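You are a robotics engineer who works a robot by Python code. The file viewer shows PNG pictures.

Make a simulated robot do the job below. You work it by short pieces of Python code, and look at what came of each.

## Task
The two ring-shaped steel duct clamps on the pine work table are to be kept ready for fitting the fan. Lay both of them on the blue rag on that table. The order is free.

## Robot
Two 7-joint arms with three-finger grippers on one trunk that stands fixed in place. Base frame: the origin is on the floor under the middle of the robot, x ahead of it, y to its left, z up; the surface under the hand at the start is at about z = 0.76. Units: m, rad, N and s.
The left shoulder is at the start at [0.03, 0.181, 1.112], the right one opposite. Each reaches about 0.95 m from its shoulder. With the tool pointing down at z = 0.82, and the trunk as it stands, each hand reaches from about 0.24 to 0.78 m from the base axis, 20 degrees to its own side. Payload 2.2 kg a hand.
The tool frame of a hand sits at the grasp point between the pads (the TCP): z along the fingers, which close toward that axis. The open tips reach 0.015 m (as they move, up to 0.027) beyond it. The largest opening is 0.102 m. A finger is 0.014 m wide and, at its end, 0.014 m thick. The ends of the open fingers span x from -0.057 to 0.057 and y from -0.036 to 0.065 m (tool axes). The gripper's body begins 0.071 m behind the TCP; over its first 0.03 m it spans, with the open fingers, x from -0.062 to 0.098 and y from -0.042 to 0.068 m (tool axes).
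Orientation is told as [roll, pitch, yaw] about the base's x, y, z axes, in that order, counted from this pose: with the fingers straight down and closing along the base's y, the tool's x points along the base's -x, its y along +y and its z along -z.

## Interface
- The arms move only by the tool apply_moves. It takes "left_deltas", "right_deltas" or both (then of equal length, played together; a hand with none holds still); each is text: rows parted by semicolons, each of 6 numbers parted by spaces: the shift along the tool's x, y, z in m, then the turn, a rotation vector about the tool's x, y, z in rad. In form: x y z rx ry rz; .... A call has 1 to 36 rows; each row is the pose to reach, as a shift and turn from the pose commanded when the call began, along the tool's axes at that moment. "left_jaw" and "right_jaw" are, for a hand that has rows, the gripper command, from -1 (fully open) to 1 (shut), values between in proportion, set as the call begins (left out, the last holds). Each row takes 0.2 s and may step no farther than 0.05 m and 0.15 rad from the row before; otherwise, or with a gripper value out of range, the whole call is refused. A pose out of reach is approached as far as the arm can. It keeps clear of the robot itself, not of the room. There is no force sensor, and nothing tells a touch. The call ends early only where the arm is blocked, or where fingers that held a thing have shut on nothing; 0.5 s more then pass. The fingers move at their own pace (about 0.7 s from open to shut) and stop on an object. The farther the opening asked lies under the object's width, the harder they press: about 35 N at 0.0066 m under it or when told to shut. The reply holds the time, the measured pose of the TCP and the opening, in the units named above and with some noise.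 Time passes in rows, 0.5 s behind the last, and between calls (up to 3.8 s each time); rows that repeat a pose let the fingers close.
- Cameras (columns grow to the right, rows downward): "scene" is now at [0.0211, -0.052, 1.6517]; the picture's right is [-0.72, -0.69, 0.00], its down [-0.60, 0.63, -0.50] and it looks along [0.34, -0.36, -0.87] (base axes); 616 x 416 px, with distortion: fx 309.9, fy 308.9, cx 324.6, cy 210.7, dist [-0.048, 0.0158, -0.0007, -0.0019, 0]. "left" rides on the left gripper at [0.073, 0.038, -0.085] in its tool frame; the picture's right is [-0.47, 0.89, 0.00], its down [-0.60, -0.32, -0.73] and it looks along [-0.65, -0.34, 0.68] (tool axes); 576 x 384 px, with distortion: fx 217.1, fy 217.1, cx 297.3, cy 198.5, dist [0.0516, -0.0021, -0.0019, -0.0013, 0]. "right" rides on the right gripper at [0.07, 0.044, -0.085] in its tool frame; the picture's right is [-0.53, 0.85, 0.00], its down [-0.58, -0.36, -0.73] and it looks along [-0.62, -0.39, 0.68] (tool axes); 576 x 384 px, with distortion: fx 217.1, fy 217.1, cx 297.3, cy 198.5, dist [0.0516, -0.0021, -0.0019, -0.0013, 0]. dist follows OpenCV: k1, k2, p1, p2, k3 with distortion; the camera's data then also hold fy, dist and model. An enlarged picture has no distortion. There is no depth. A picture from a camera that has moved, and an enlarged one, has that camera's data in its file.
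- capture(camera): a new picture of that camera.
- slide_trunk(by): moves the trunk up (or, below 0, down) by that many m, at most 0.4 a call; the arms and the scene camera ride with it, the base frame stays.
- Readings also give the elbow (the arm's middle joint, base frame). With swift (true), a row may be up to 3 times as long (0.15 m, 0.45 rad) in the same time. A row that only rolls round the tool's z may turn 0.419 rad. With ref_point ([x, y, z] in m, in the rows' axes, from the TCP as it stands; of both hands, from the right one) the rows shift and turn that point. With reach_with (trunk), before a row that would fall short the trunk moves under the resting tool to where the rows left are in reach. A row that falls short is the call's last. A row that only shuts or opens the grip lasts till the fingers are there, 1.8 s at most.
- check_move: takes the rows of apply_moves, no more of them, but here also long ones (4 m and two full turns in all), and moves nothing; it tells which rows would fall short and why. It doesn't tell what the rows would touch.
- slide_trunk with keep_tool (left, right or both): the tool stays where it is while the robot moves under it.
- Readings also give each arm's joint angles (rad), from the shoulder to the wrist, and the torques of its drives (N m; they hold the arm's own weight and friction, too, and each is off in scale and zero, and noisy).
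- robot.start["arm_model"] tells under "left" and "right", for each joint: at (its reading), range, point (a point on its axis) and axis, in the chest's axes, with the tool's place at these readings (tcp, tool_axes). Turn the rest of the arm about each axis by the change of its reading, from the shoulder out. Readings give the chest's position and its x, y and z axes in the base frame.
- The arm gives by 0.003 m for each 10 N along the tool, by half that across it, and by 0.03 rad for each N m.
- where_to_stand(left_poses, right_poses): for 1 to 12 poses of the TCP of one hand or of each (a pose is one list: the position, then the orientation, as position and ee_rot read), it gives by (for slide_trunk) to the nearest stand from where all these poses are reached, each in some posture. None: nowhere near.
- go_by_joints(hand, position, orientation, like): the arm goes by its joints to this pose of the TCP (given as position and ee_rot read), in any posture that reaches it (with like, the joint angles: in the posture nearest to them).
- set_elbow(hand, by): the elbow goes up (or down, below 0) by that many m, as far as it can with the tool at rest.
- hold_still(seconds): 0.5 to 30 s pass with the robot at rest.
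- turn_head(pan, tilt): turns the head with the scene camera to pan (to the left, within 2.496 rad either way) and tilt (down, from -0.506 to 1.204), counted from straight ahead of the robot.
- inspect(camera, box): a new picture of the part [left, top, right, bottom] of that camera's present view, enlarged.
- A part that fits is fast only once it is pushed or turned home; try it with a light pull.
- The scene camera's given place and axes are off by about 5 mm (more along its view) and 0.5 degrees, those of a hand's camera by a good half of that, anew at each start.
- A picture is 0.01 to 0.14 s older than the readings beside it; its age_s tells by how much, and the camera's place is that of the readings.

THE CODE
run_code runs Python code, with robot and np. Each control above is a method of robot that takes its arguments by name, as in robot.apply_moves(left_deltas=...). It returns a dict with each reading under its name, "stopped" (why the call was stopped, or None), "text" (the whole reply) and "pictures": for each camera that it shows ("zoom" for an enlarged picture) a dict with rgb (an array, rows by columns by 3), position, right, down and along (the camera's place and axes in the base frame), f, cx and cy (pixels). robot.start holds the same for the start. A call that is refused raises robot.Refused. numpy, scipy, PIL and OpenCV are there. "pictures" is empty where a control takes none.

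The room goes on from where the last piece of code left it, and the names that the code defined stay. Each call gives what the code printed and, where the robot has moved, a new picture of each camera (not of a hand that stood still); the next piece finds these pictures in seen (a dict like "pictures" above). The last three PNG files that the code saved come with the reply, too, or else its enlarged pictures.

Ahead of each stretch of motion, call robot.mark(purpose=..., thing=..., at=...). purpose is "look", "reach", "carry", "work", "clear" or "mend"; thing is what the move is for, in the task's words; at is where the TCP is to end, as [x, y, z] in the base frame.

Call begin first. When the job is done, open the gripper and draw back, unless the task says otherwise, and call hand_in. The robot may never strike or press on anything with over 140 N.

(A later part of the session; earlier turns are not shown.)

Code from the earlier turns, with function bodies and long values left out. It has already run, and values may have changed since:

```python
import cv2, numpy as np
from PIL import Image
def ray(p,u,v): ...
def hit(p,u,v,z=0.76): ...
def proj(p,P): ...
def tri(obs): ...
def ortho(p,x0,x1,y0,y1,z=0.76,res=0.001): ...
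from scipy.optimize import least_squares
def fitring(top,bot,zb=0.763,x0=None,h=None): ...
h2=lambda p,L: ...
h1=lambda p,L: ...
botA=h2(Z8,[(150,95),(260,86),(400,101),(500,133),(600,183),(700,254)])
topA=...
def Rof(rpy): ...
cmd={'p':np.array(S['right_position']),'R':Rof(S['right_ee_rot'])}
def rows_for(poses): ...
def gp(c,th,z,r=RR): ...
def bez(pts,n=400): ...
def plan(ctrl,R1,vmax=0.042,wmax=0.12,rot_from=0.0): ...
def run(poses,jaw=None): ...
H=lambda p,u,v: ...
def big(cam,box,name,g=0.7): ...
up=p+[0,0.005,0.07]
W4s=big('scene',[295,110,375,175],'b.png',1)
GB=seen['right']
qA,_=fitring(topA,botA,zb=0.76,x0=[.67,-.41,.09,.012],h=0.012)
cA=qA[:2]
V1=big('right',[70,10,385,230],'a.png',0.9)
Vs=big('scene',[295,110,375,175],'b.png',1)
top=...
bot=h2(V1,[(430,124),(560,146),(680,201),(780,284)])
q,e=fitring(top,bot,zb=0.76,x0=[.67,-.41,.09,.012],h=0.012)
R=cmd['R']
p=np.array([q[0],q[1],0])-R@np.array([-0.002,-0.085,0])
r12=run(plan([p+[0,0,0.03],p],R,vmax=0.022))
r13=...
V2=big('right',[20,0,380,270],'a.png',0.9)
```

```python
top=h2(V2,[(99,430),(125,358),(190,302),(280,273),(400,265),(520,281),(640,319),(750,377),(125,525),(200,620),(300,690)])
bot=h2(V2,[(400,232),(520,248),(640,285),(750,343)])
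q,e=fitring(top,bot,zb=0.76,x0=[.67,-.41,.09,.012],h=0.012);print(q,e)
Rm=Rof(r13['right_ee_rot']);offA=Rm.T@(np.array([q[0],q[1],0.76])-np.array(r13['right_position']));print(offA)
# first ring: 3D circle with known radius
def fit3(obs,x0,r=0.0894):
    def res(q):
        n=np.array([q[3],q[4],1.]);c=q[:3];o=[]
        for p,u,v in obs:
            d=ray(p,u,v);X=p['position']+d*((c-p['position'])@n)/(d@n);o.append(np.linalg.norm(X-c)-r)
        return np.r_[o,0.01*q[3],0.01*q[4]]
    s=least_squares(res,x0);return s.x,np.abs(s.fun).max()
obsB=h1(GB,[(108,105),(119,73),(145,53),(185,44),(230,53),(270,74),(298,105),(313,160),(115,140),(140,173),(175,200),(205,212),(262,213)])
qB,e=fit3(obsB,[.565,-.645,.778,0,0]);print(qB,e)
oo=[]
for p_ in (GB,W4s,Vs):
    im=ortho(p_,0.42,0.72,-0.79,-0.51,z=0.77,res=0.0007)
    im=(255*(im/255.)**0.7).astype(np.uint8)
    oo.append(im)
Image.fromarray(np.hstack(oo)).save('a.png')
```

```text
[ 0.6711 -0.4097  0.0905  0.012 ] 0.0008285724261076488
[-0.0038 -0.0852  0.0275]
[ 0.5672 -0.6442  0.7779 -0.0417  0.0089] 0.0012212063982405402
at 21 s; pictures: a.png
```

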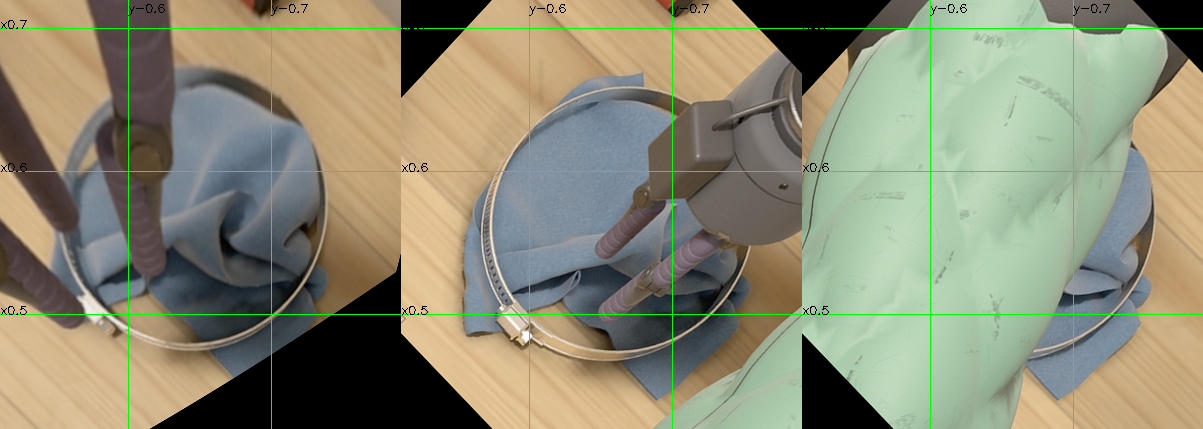

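```python
tA=qB[:2]+0.016*np.array([np.cos(np.radians(130)),np.sin(np.radians(130))])
RP=Rof([0,0,np.radians(66)])
pp=np.array([*tA,0])-RP@offA;pp[2]=0.83
print(tA,pp)
path=plan([cmd['p']+[0,0,0.11],cmd['p']+[-0.02,-0.03,0.11],pp+[0,0.01,0.07],pp+[0,0,0.06],pp],RP,vmax=0.034,rot_from=0.1)
ck=robot.check_move(right_deltas=rows_for(path));print(len(path),ck['text'])
robot.mark(purpose='carry',thing='steel duct clamp (left one)',at=[float(pp[0]),float(pp[1]),0.806])
r14=run(path)
V3=big('right',[20,0,380,270],'a.png')
V3s=big('scene',[295,110,375,175],'b.png',1)
```

```text
[ 0.5569 -0.632 ] [ 0.4776 -0.6008  0.83  ]
17 every row is in reach
stopped None cmd [ 0.4776 -0.6008  0.83  ]
  t 24.4
  right_position [0.478, -0.6009, 0.8315]
  right_ee_rot [0.001, -0.001, 1.151]
  right_gripper_width 0.0032
  right_joint angles [0.742, 0.665, 0.22, 1.201, -0.344, 0.841, -1.691]
  right_joint torques [-5.35, -25.5, -14.46, -6.77, -0.16, 0.16, 0.06]
  right_elbow [0.2372, -0.4429, 1.2675]
at 24 s; pictures: scene, right, a.png, b.png
```

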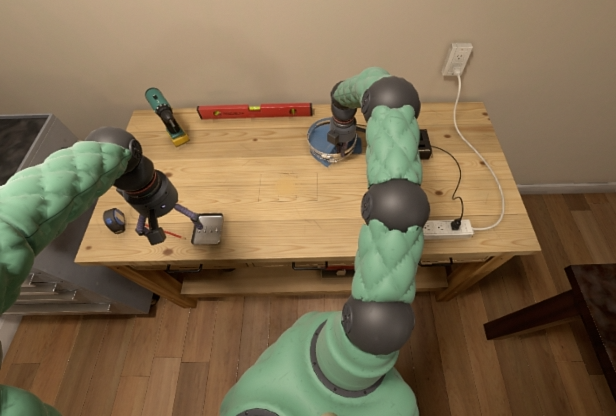

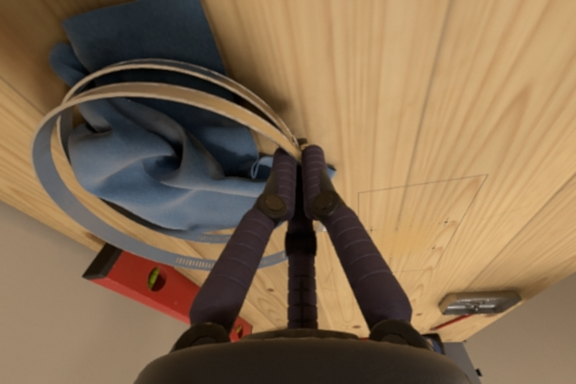

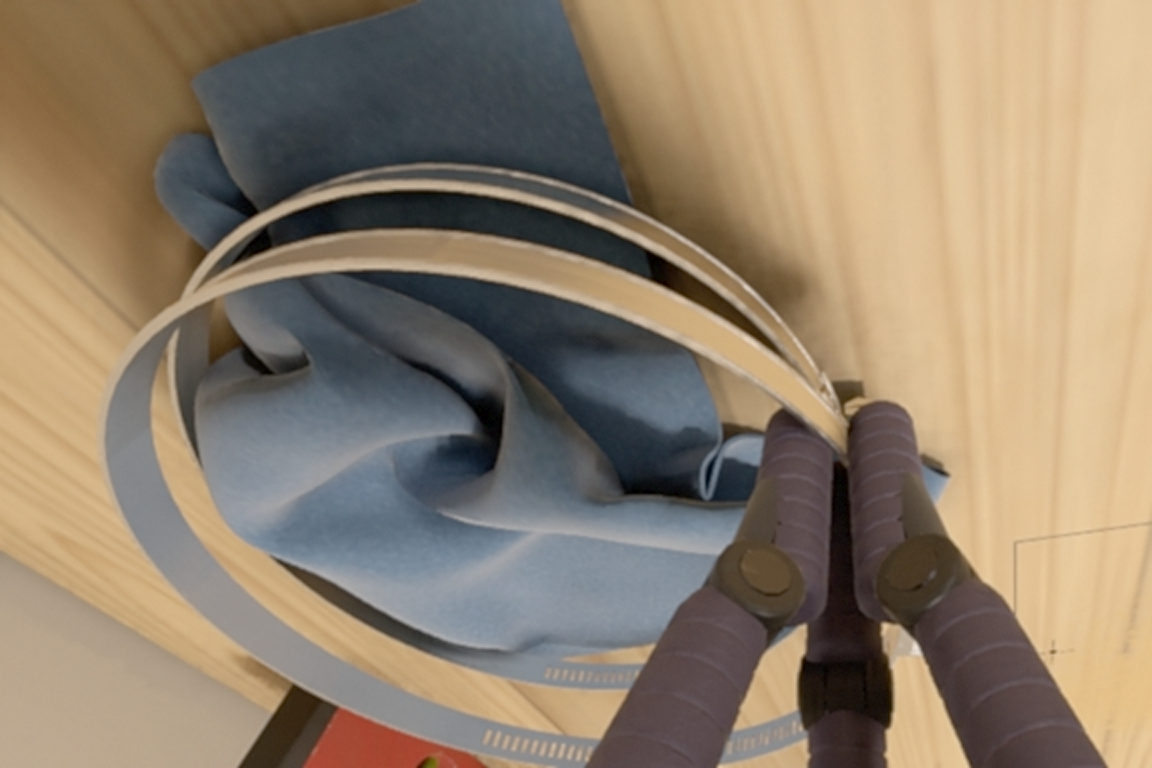

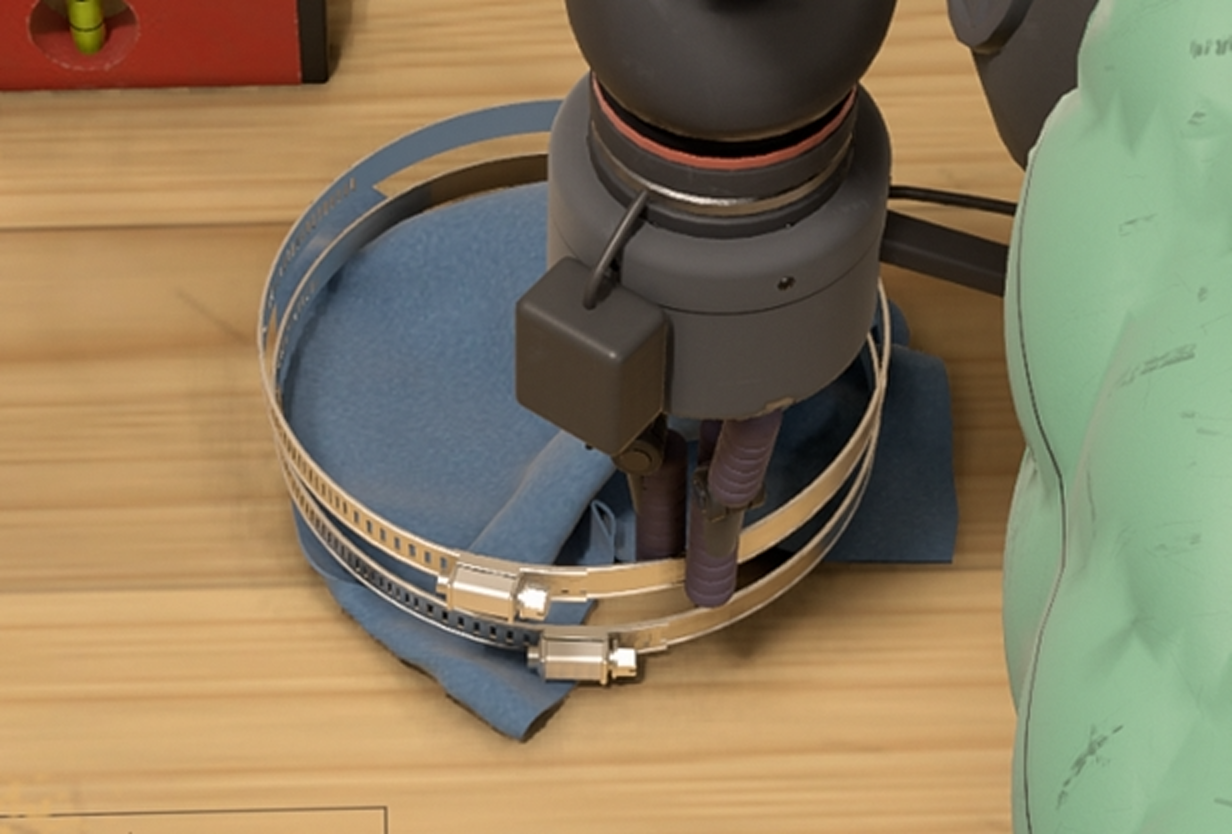

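```python
oB=h2(V3,[(172,370),(190,290),(240,237),(330,194),(430,184),(540,198),(650,243),(740,306),(800,372),(190,445),(300,587),(400,646),(480,676),(600,689)])
oA=h2(V3,[(102,430),(127,358),(190,302),(280,272),(400,263),(520,280),(640,319),(750,377),(125,520),(200,615),(300,686),(450,752)])
qB2,e=fit3(oB+obsB,qB);print(qB2,e)
qA2,e=fit3(oA,[.557,-.632,.815,0,0]);print(qA2,e)
p=cmd['p'].copy();p[2]=0.805
if np.linalg.norm(qA2[:2]-tA)<0.006:
    robot.mark(purpose='carry',thing='steel duct clamp (left one)',at=p.tolist())
    r15=run(plan([p],cmd['R'],vmax=0.009))
    V4=big('right',[20,0,380,270],'a.png')
    V4s=big('scene',[295,110,375,175],'b.png',1)
    V4l=big('left',[20,160,125,240],'c.png',1)
```

```text
[ 0.5672 -0.6441  0.7768 -0.0667  0.0177] 0.0020821464755457625
[ 0.5547 -0.6315  0.8203  0.0052 -0.0241] 0.0003290395606437707
stopped None cmd [ 0.4776 -0.6008  0.805 ]
  t 25.7
  right_position [0.4769, -0.6015, 0.8076]
  right_ee_rot [0.001, -0.001, 1.151]
  right_gripper_width 0.0032
  right_joint angles [0.752, 0.705, 0.23, 1.182, -0.351, 0.81, -1.688]
  right_joint torques [-5.43, -25.15, -13.73, -6.88, -0.19, -0.02, 0.13]
  right_elbow [0.2476, -0.4477, 1.2504]
at 26 s; pictures: scene, right, a.png, b.png, c.png
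```

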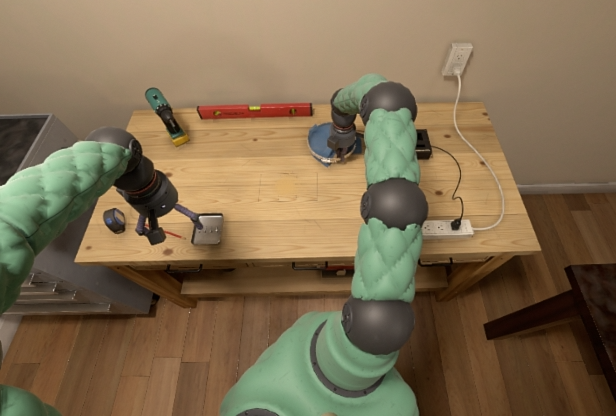

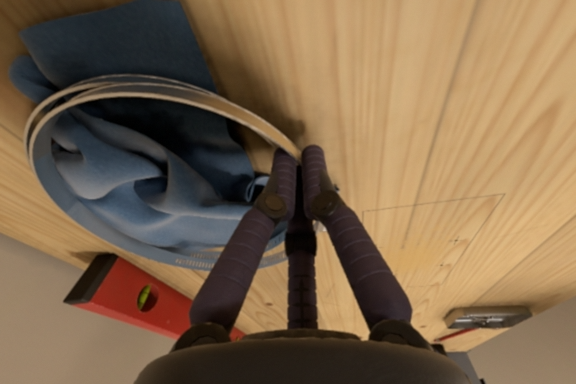

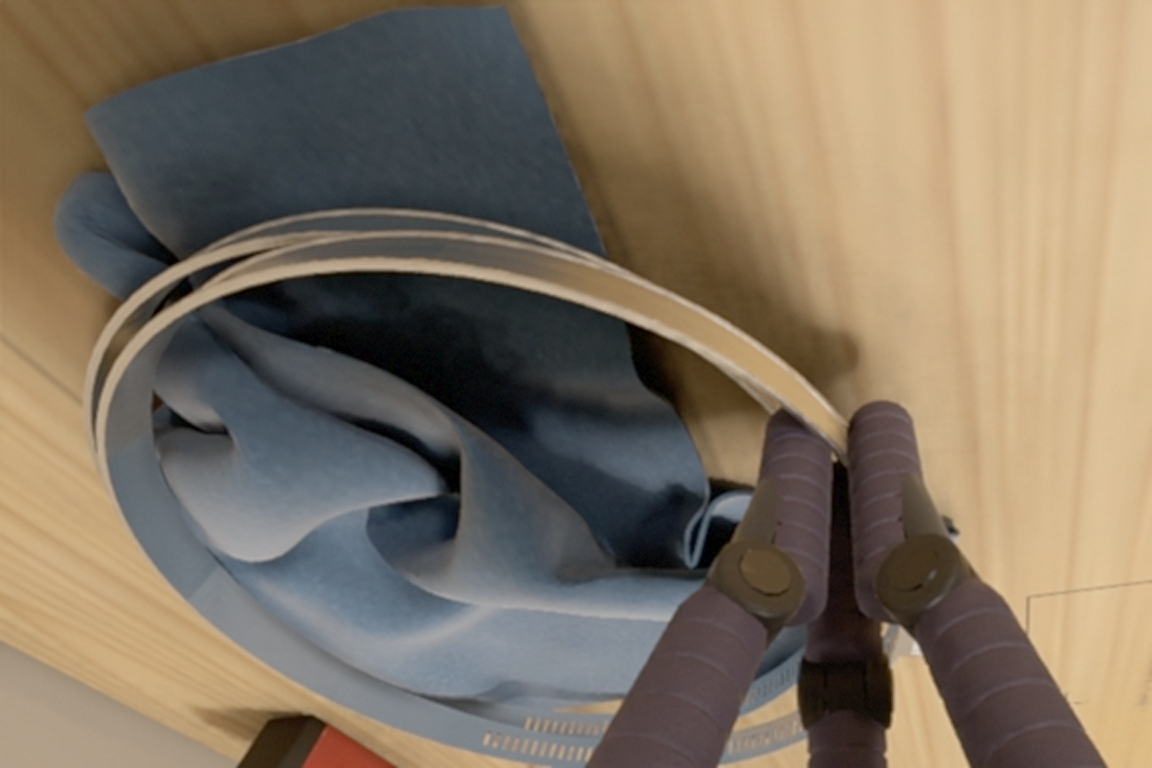

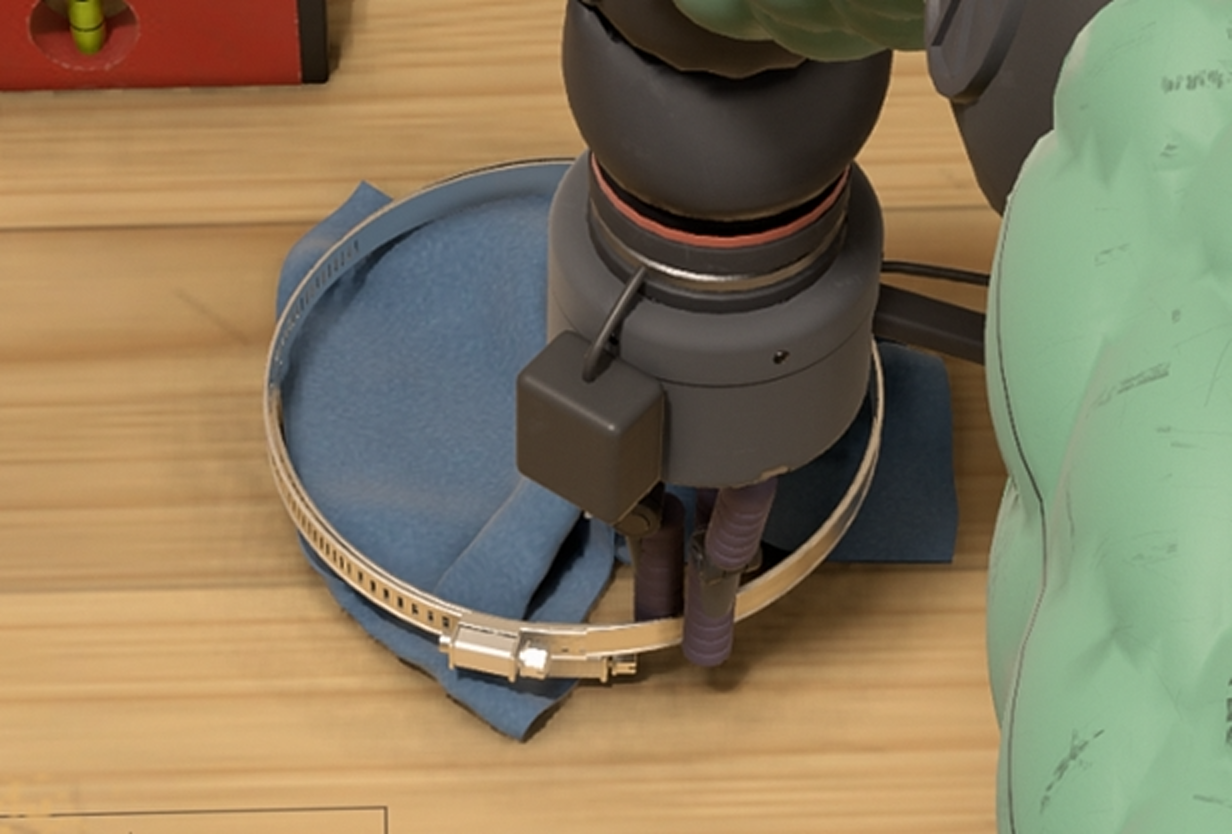

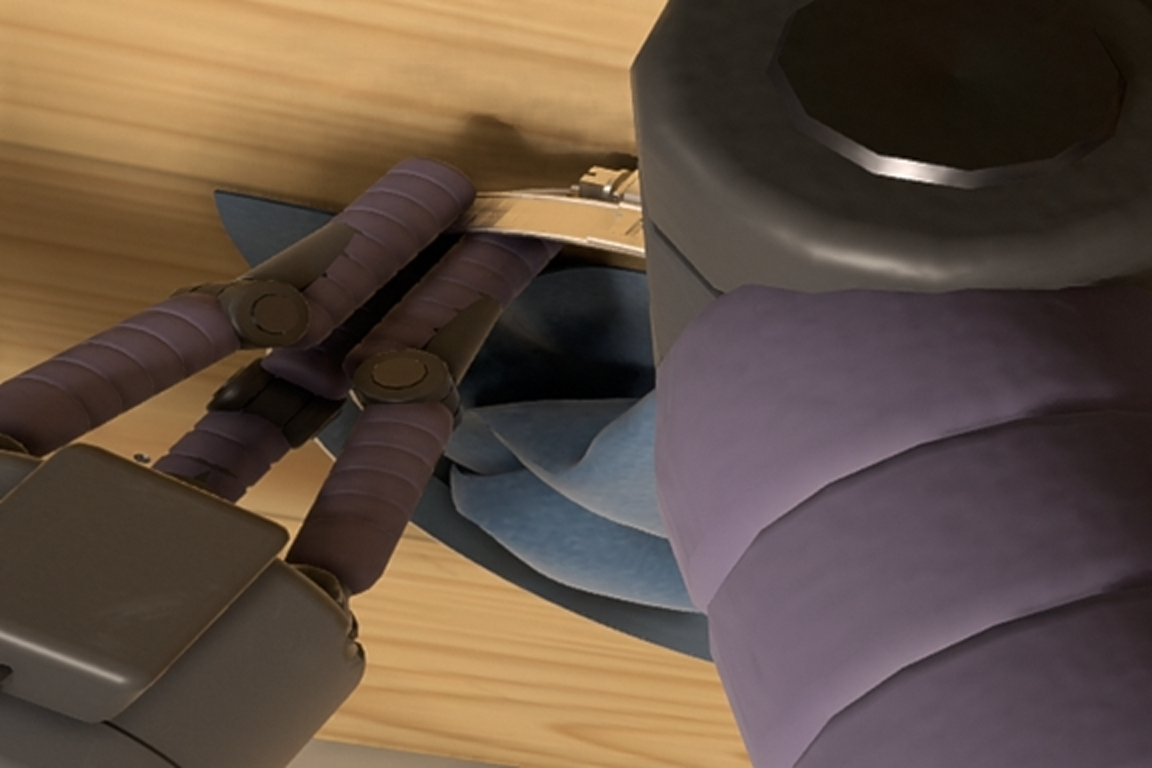

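```python
end=np.array([0.33,-0.57,0.95])
robot.mark(purpose='clear',thing='steel duct clamp (left one)',at=end.tolist())
r16=run([(cmd['p'],cmd['R'])],jaw=0.35)
V5=big('right',[20,0,380,270],'a.png')
V5s=big('scene',[295,110,375,175],'b.png',1)
```

```text
stopped None cmd [ 0.4776 -0.6008  0.805 ]
  t 26.4
  right_position [0.4765, -0.601, 0.8074]
  right_ee_rot [0.003, -0.001, 1.151]
  right_gripper_width 0.0311
  right_joint angles [0.752, 0.705, 0.232, 1.183, -0.351, 0.81, -1.688]
  right_joint torques [-5.65, -24.89, -14.15, -6.72, -0.1, 0.2, 0.06]
  right_elbow [0.2476, -0.4477, 1.2504]
at 27 s; pictures: scene, right, a.png, b.png
```

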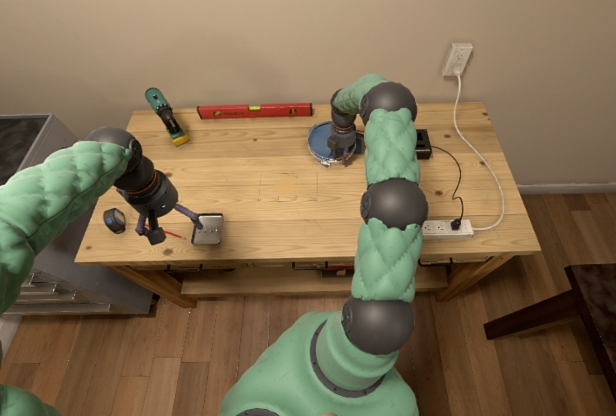

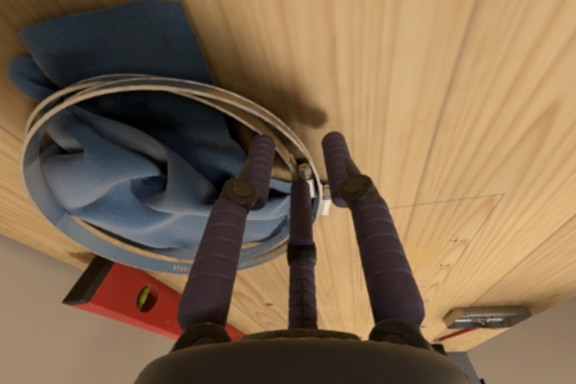

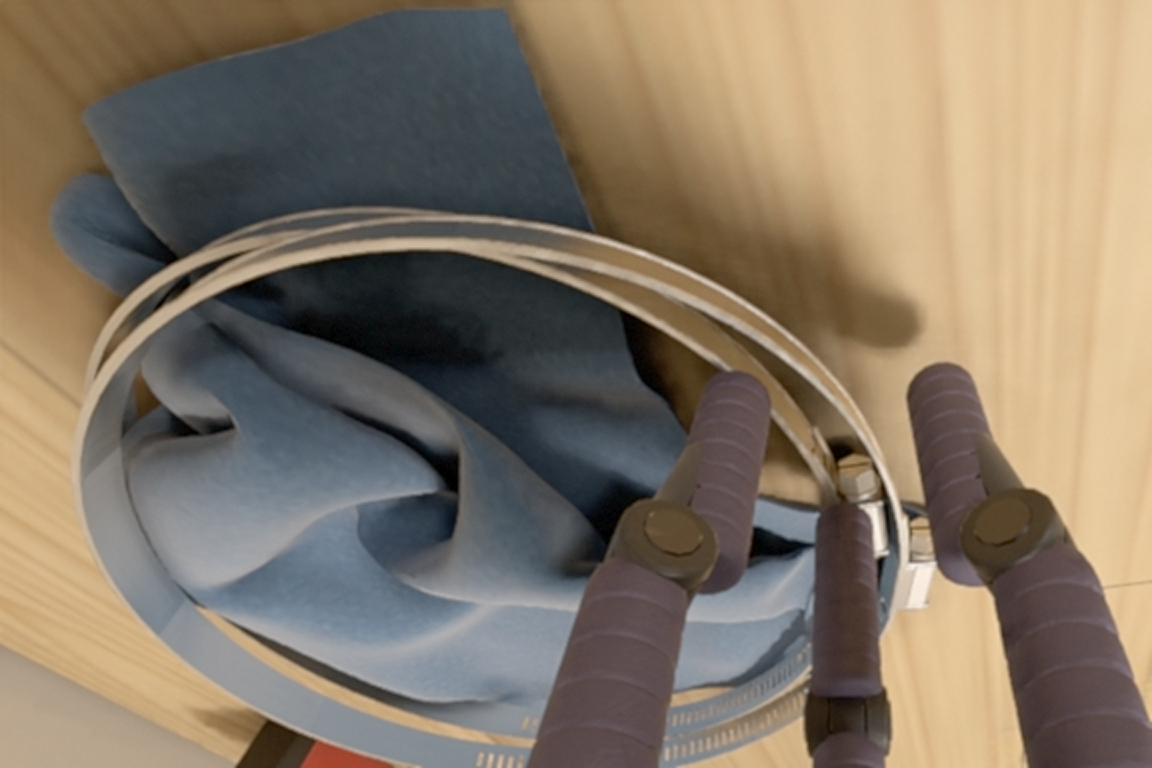

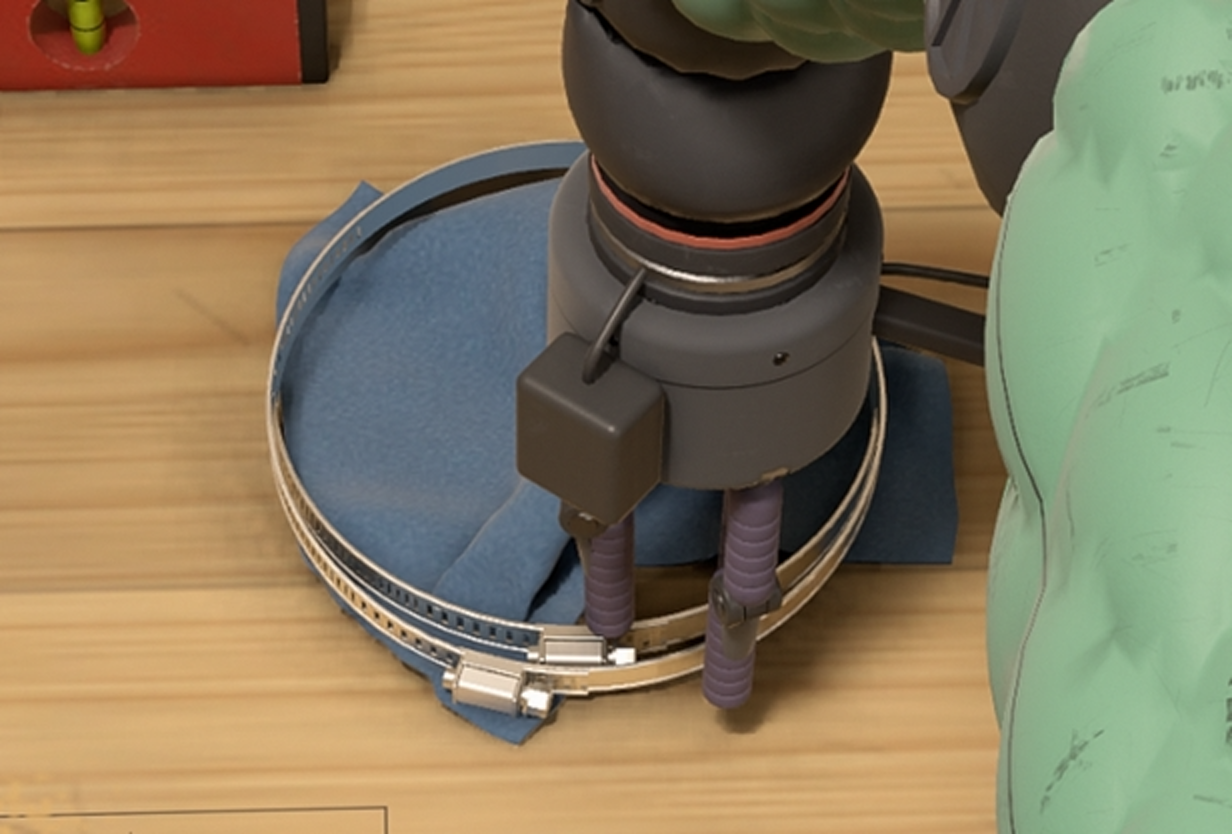

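```python
robot.mark(purpose='clear',thing='steel duct clamp (left one)',at=end.tolist())
r17=run(plan([cmd['p']+[0,0,0.04],cmd['p']+[-0.005,0,0.06]],cmd['R'],vmax=0.03))
r18=run(plan([cmd['p']+[-0.02,0.005,0.06],end],Rof([0,0,np.radians(50)])),jaw=-1)
V6s=big('scene',[295,110,375,175],'b.png',1)
V6=big('right',[130,130,310,260],'a.png',0.9)
```

```text
stopped None cmd [ 0.4726 -0.6008  0.865 ]
  t 27.8
  right_position [0.4727, -0.6003, 0.8674]
  right_ee_rot [0.003, -0.001, 1.151]
  right_gripper_width 0.0311
  right_joint angles [0.733, 0.597, 0.213, 1.237, -0.335, 0.883, -1.698]
  right_joint torques [-5.65, -25.32, -14.49, -6.4, -0.13, 0.2, 0.07]
  right_elbow [0.2272, -0.4376, 1.2904]
stopped None cmd [ 0.33 -0.57  0.95]
  t 29.7
  right_position [0.3307, -0.5708, 0.9488]
  right_ee_rot [0.001, 0.0, 0.876]
  right_gripper_width 0.0997
  right_joint angles [0.852, 0.122, 0.302, 1.681, -0.319, 0.794, -1.532]
  right_joint torques [-3.06, -18.94, -11.99, -6.05, -0.23, 0.17, 0.15]
  right_elbow [0.119, -0.3932, 1.3951]
at 30 s; pictures: scene, right, b.png, a.png
```

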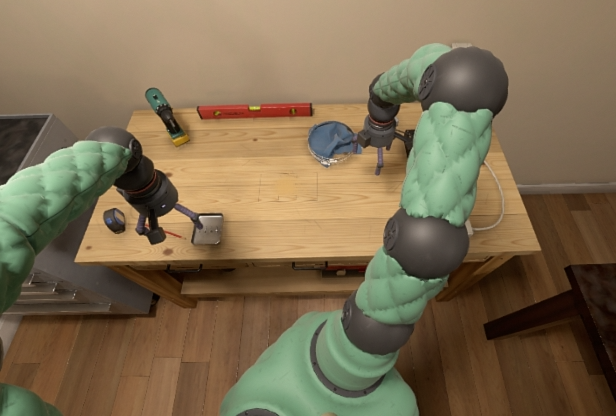

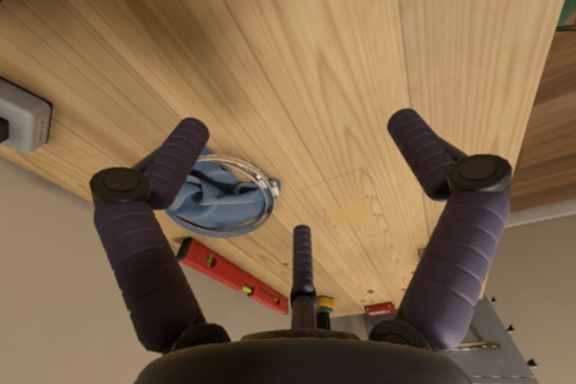

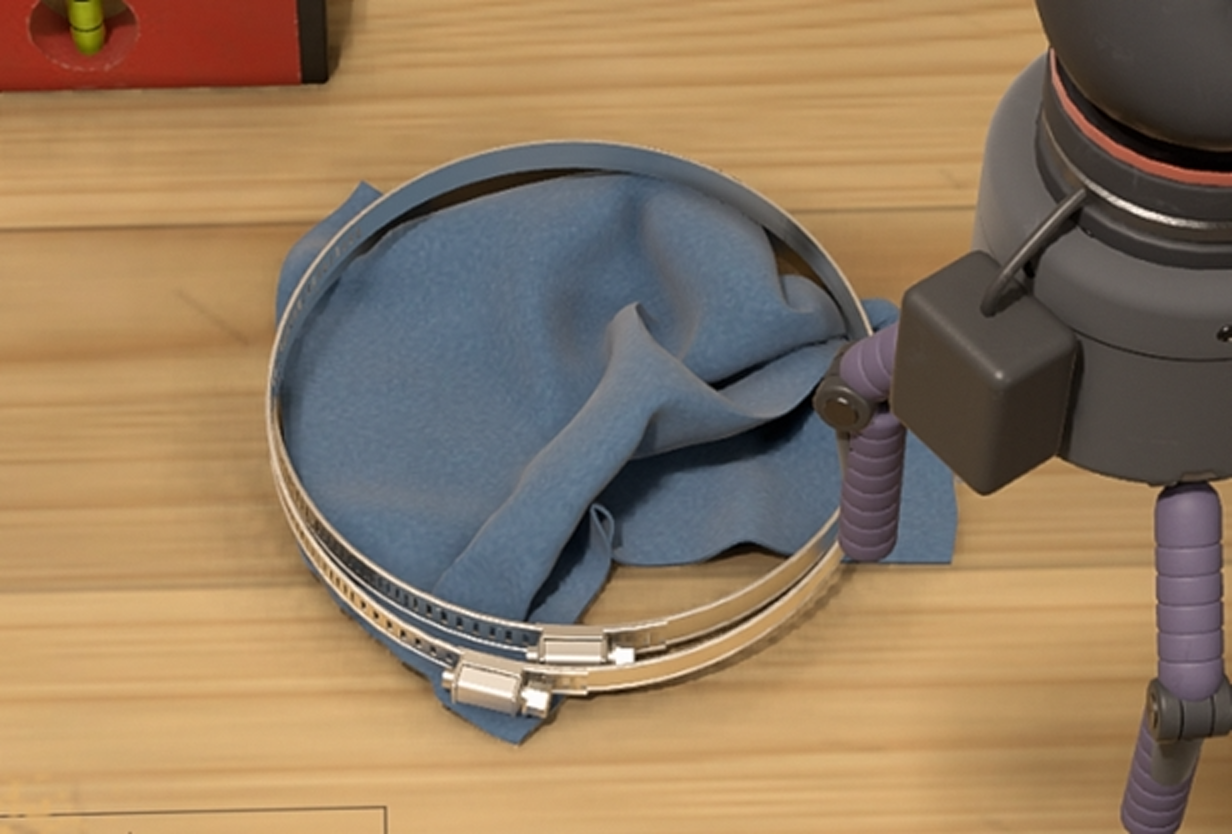

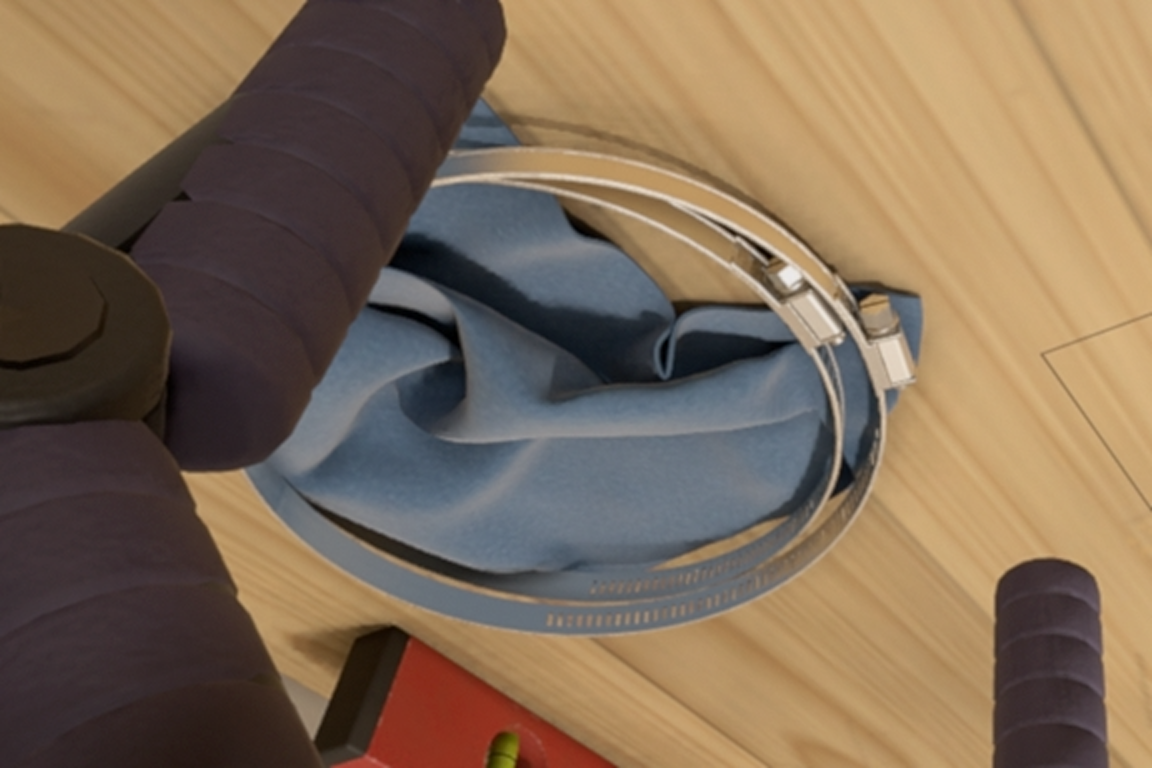

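Request:
hand_in()

```text
Handed in.
```

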